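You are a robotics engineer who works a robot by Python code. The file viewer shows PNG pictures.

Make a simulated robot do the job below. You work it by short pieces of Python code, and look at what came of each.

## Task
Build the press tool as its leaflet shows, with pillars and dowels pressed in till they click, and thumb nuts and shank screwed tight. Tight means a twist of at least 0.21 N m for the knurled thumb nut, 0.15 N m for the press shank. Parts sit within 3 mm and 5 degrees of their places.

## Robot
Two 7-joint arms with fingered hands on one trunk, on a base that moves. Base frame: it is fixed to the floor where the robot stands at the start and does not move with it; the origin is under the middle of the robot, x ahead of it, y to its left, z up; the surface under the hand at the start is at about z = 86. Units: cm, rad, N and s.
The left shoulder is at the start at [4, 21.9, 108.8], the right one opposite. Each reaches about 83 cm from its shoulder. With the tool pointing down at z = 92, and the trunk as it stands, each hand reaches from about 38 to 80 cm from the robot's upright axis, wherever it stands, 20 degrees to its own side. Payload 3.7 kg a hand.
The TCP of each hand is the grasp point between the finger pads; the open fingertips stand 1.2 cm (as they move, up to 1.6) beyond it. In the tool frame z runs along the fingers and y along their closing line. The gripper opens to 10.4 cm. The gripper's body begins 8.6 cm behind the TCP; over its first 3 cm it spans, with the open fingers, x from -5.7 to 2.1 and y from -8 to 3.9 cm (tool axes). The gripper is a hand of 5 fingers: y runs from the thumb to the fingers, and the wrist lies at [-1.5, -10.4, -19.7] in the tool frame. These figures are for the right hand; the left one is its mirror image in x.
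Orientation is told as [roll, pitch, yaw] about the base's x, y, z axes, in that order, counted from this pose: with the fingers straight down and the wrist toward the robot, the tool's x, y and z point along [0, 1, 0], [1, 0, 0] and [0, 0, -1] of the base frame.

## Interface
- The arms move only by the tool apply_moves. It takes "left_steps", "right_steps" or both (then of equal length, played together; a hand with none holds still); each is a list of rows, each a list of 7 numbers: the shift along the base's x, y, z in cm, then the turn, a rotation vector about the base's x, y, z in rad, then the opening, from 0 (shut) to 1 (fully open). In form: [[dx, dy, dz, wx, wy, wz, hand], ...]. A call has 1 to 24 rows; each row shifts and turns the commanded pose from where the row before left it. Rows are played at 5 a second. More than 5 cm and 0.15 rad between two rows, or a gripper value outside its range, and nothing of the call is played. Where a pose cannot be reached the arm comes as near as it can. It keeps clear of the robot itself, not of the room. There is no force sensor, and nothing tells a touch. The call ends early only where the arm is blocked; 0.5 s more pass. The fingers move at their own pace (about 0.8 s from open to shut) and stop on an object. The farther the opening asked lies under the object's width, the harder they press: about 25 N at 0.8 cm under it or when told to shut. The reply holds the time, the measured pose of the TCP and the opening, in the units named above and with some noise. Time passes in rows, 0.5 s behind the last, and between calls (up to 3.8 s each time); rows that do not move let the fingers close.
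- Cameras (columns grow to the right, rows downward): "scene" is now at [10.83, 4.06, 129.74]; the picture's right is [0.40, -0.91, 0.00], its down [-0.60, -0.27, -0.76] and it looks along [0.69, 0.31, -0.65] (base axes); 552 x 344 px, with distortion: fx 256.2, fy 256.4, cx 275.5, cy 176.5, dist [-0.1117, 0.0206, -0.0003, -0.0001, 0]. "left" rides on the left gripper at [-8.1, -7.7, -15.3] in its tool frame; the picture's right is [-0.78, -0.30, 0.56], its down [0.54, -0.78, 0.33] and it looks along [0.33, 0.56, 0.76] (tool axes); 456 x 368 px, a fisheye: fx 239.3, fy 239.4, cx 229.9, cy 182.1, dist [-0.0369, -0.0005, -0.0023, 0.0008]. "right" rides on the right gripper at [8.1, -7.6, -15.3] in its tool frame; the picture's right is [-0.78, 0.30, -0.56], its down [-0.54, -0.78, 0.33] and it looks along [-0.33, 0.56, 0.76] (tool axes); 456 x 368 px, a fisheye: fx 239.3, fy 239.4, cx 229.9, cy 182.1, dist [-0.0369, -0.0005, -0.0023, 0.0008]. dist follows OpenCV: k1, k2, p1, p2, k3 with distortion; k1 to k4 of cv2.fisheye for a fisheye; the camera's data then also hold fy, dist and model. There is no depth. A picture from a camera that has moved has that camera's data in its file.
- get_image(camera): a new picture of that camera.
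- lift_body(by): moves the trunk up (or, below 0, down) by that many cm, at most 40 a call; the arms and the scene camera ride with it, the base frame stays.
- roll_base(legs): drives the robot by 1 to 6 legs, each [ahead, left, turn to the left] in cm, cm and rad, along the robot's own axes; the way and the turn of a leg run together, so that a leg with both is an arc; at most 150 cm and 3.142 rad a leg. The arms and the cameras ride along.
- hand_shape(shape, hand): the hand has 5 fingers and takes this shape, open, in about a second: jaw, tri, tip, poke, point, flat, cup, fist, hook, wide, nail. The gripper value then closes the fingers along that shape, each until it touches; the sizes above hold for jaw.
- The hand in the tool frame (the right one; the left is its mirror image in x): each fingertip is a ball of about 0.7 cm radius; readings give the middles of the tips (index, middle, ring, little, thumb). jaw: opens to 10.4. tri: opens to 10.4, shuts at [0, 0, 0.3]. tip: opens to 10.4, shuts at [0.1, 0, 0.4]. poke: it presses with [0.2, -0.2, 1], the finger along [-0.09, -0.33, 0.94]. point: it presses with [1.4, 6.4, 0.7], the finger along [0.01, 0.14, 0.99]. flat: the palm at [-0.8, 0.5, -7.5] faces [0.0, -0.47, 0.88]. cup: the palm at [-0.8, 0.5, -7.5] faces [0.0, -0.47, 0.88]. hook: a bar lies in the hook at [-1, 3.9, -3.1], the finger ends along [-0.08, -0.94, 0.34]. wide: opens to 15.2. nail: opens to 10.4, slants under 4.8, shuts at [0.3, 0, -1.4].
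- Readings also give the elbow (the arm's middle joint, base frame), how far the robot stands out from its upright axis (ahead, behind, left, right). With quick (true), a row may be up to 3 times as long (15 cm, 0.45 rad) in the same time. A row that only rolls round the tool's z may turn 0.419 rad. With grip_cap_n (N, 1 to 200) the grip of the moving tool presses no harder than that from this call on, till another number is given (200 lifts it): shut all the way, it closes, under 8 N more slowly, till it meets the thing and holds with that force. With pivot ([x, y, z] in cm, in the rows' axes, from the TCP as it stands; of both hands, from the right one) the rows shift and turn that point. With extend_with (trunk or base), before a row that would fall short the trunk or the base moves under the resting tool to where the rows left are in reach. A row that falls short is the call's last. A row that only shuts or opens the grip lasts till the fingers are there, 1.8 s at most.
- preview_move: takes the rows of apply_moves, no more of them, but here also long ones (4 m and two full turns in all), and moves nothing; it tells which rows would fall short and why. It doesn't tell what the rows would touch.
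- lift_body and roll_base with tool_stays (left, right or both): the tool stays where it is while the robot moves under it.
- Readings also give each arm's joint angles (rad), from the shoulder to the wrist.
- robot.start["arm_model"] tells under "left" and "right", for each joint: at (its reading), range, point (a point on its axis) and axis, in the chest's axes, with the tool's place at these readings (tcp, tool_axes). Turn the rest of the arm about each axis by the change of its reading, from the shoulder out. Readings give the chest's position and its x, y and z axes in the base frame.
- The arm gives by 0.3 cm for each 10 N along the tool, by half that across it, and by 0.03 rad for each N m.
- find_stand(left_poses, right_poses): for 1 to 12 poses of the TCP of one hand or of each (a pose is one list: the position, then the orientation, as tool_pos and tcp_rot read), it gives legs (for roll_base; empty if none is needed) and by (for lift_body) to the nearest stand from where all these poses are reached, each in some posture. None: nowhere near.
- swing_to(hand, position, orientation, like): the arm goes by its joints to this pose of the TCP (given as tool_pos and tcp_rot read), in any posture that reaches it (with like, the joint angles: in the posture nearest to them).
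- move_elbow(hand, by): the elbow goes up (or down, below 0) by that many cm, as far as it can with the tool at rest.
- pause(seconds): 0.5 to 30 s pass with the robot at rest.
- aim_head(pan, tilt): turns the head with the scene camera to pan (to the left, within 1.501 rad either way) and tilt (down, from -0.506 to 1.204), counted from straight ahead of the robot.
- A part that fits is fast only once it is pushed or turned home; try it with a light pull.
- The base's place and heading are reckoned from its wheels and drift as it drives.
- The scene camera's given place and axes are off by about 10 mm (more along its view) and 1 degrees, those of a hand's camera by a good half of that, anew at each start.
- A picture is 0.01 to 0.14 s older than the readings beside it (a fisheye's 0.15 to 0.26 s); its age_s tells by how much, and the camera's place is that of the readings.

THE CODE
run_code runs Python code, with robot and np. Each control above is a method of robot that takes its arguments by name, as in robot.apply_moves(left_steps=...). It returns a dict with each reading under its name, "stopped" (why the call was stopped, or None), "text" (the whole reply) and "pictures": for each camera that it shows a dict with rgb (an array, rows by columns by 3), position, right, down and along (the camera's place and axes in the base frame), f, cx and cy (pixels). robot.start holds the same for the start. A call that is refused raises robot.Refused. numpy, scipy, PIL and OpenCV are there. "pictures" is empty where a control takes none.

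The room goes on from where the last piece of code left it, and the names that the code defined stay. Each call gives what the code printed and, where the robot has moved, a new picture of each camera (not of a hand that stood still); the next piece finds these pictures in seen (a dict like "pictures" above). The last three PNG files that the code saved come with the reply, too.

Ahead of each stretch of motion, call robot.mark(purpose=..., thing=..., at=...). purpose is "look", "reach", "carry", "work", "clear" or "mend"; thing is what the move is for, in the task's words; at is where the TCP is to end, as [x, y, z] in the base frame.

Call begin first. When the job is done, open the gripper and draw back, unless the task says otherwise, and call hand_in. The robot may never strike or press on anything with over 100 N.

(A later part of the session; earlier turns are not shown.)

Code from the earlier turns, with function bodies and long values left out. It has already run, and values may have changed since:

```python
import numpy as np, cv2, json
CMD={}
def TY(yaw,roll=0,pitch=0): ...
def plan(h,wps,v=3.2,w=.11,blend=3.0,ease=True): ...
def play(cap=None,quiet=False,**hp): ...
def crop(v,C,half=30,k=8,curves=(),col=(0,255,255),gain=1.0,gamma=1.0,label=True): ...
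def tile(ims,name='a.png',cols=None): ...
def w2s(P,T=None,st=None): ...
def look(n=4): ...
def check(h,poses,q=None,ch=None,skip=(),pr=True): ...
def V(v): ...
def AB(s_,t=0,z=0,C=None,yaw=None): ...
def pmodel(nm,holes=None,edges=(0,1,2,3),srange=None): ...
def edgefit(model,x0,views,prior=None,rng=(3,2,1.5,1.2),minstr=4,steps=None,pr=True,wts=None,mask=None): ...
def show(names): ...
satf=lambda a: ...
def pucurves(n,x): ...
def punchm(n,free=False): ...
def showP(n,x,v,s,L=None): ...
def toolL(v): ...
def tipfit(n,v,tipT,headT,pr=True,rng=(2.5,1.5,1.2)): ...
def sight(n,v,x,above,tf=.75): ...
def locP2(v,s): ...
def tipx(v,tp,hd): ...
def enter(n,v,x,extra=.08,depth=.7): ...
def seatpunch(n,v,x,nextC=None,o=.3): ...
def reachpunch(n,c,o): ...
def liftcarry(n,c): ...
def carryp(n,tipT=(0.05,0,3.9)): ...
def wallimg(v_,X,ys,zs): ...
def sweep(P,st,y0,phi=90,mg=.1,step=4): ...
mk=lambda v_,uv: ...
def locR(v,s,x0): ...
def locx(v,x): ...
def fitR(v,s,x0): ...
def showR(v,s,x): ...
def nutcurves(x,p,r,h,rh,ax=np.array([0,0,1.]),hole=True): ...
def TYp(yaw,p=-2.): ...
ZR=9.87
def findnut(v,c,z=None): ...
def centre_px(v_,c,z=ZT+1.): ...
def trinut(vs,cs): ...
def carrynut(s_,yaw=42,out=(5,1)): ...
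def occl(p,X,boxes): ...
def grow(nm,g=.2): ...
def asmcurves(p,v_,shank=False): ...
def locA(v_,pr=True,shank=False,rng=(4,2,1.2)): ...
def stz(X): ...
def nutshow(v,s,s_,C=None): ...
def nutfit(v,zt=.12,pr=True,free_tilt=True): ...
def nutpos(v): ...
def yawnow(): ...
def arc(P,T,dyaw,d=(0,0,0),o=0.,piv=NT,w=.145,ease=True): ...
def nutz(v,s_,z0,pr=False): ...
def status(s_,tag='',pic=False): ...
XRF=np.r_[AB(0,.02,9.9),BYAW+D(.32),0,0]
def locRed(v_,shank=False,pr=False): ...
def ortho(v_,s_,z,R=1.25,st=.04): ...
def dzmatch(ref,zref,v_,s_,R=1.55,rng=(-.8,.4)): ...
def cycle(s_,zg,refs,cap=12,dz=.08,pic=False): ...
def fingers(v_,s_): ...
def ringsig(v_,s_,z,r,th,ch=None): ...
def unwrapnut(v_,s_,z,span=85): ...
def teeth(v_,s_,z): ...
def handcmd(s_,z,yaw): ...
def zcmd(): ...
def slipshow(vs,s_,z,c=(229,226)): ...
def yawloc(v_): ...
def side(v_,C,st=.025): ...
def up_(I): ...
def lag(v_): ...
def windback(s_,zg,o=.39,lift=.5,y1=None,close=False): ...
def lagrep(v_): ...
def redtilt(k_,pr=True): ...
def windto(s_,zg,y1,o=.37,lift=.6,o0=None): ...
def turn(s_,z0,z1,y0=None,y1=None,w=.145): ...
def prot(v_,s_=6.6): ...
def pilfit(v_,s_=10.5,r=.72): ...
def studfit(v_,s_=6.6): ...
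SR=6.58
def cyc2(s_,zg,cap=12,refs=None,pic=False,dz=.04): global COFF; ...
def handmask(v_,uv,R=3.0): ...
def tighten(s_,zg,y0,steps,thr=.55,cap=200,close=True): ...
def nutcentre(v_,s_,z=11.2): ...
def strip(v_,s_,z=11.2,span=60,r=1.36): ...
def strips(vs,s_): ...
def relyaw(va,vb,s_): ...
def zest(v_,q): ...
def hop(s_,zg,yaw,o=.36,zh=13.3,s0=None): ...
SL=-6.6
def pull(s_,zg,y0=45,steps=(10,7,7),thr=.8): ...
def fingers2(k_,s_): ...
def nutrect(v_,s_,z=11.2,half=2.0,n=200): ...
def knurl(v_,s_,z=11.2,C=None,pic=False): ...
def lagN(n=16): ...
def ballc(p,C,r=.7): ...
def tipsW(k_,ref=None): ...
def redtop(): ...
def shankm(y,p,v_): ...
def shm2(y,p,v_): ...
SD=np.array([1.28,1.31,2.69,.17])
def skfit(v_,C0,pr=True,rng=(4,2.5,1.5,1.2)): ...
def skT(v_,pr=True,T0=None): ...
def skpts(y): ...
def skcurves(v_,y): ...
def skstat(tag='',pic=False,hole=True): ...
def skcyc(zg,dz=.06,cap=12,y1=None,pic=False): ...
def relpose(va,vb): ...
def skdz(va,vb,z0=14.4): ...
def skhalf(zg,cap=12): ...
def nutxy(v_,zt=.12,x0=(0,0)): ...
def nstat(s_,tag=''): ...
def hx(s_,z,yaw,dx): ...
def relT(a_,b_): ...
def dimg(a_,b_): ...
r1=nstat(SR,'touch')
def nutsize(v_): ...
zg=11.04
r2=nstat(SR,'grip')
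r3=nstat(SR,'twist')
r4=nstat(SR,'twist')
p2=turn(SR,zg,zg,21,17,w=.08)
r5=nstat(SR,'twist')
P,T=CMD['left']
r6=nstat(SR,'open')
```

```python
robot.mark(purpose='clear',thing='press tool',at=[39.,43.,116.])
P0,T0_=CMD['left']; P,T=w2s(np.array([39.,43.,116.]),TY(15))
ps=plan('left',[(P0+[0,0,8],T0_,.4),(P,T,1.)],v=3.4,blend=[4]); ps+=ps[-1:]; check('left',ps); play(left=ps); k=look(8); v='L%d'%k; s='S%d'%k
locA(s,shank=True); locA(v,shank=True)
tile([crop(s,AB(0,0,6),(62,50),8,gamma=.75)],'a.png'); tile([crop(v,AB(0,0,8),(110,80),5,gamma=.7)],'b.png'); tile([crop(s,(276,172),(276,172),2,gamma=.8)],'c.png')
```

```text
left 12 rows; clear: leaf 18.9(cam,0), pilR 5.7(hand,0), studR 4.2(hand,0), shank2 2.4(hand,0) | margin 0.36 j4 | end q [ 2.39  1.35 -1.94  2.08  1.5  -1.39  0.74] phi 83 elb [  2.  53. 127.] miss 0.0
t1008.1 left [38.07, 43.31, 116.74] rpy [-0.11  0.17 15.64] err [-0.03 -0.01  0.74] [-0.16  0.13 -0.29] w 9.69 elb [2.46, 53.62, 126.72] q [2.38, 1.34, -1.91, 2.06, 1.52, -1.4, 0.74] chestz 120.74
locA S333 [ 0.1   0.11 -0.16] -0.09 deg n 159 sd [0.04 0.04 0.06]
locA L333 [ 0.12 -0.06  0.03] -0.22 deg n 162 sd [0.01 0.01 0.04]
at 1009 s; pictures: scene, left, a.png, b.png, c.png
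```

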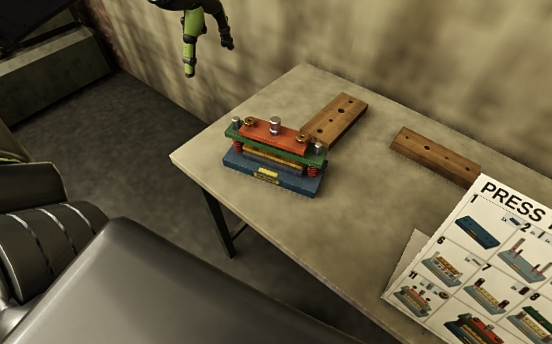

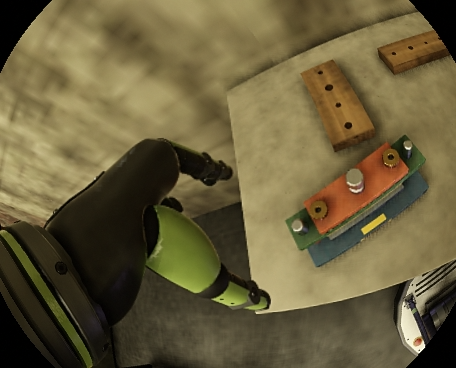

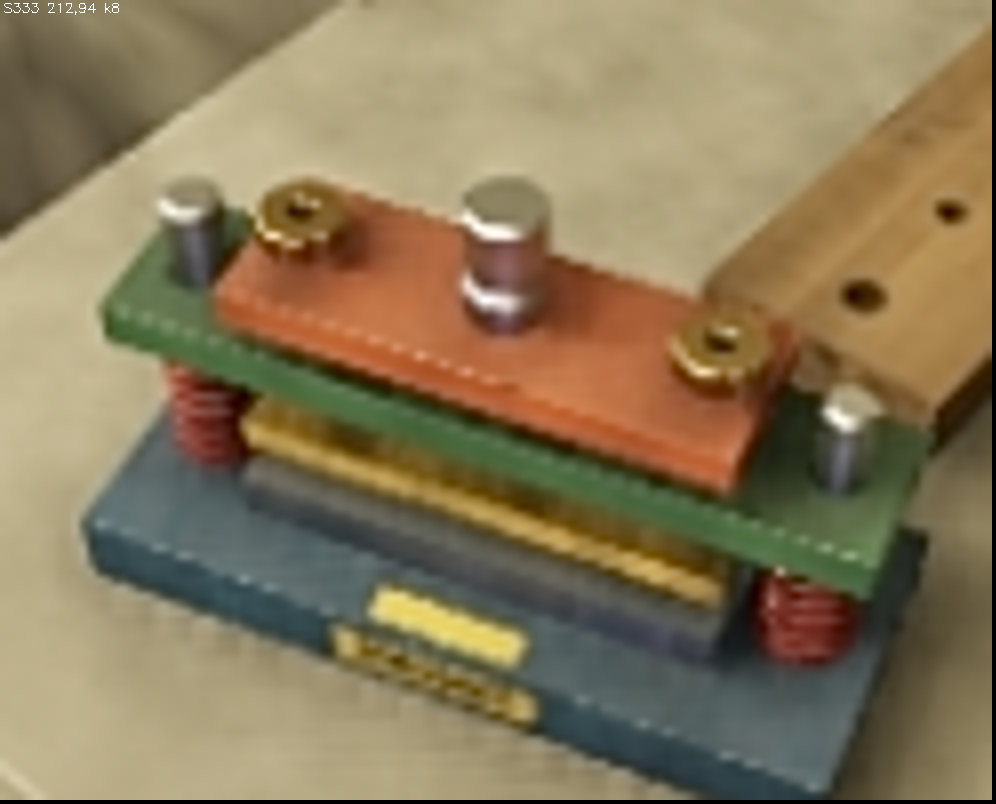

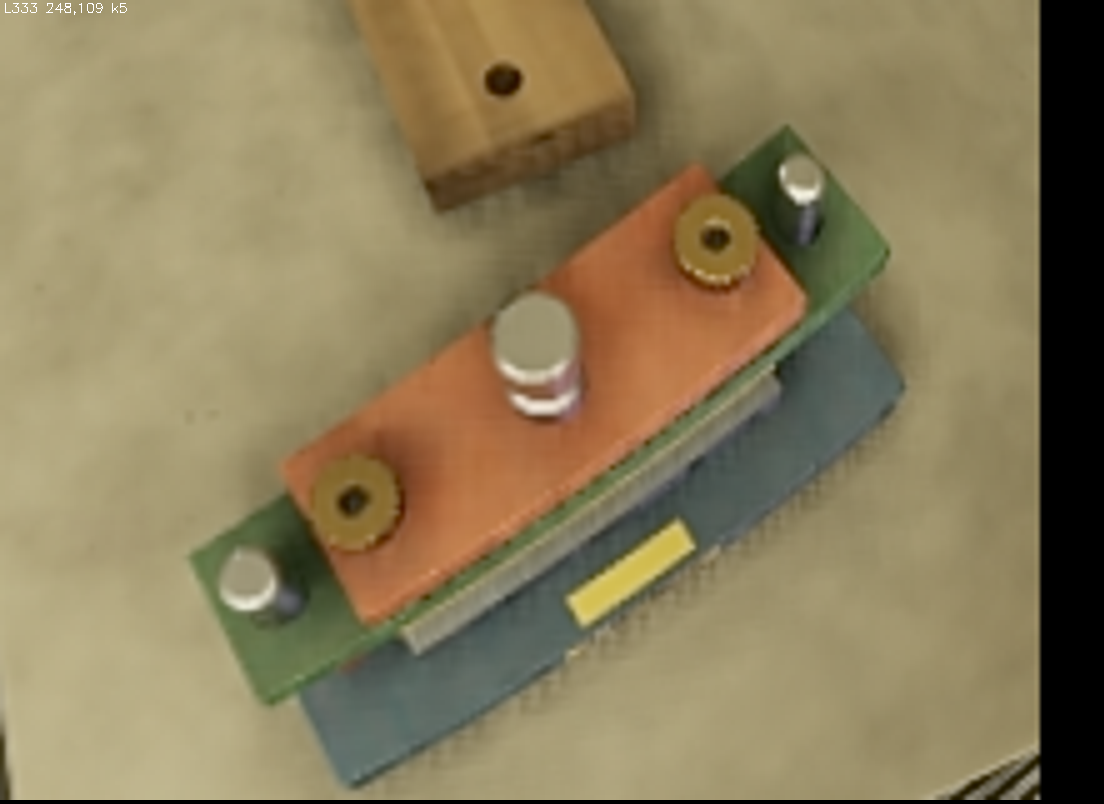

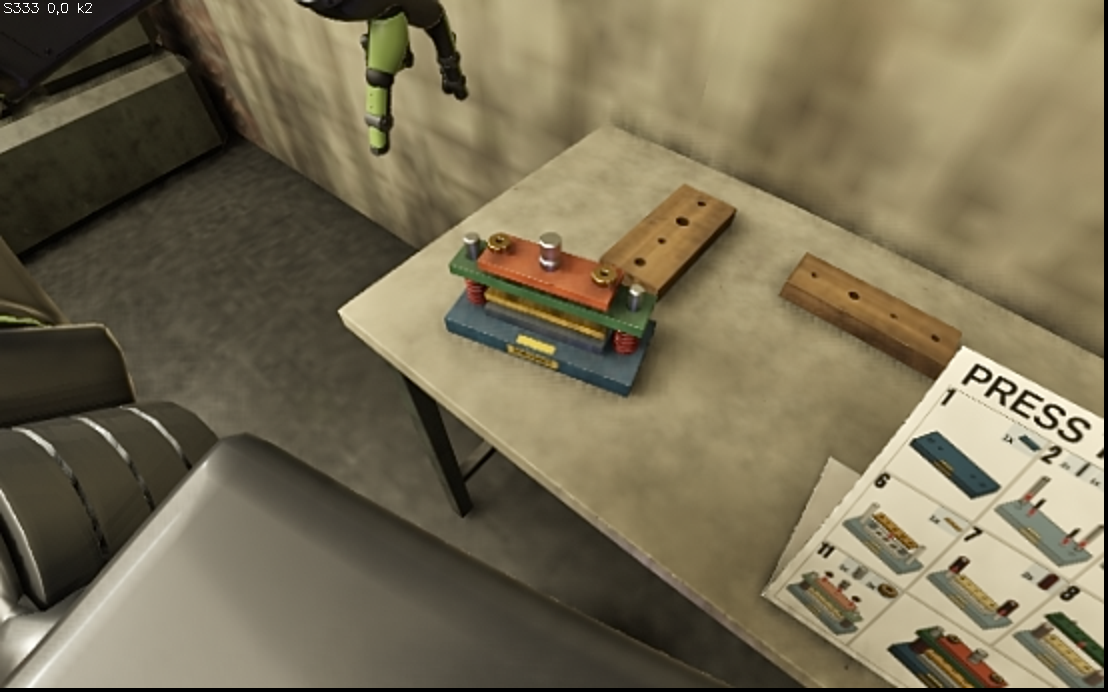

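```python
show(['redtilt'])
def redm(x,p,vv): return pmodel('red',holes=[])(np.r_[x[:6]],p,vv)
x=edgefit(redm,XRF[:6],[v,s],prior=[.3,.3,.3,.02,.04,.04],rng=(2,1.5,1.2)); print('red',stz(x[:3]).round(2),np.degrees(x[3:6]).round(2))
y=edgefit(lambda y,p,vv:shankm(np.r_[y[:3],SD[0],SD[1],y[2]-SD[2],SD[3]],p,vv)[:4],AB(0,0,13.85),[v,s,'L318'],prior=[.3,.3,.5],rng=(2,1.5,1.2)); print('shank top',stz(y).round(2),'collar gap %.2f'%(stz(y)[2]-3.92-ZR))
for s_ in(SL,SR): print('nut top',nutz(v,s_,11.23).round(2))
print([ (n,V(n)['position'].round(0)) for n in ('S277','R277','R281')])
tile([crop('S277',(455,290),(95,48),7,gamma=.8),crop('R281',(130,285),(75,35),9,gamma=.8)],'a.png',cols=1)
```

```text
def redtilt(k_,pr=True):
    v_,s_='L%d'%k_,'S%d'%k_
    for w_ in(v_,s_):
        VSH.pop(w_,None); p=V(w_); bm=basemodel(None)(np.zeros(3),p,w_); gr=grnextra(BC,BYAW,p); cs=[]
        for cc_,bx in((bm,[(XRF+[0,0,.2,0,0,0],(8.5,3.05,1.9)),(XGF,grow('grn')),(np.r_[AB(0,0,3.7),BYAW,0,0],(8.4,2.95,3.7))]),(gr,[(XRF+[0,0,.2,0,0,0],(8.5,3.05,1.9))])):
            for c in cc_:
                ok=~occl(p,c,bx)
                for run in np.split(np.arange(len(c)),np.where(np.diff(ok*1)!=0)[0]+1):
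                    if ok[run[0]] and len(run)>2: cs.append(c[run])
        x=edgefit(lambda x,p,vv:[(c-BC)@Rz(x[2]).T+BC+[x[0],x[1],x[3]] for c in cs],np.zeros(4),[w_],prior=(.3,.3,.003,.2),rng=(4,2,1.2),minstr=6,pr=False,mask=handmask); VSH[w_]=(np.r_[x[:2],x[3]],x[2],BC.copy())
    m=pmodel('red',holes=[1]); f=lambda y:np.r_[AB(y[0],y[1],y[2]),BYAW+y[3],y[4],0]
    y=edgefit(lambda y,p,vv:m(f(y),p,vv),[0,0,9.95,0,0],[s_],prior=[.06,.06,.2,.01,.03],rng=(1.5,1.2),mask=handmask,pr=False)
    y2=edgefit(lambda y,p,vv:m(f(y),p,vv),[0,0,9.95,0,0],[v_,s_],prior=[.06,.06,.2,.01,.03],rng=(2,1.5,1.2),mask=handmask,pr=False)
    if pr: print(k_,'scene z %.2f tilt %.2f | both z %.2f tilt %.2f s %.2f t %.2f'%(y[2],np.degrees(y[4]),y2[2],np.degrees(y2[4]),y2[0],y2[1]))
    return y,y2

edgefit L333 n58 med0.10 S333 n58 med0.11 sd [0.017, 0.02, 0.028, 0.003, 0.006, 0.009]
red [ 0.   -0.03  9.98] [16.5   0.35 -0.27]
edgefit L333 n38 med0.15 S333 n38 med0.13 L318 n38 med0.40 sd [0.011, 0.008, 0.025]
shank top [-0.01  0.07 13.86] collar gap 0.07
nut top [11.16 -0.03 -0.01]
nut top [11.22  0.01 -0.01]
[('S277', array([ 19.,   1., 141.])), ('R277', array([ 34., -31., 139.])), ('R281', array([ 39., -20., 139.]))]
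at 1009 s; pictures: a.png
```

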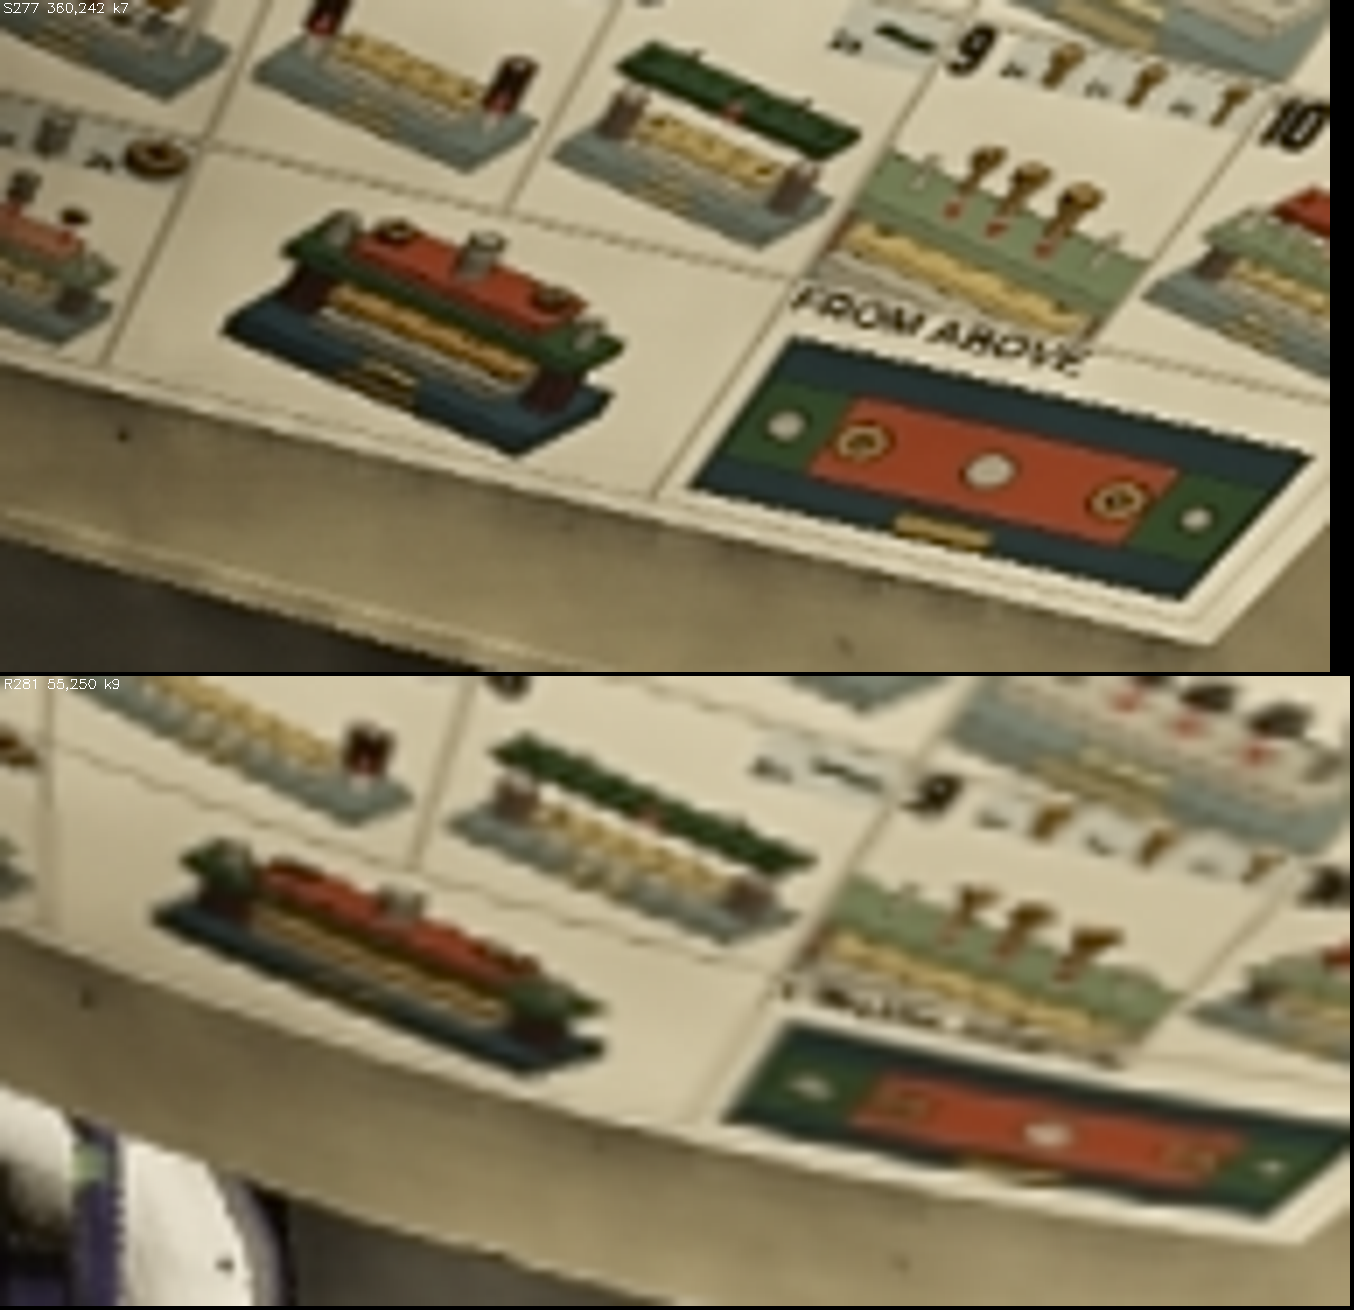

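Request:
hand_in()

```text
Handed in.
```

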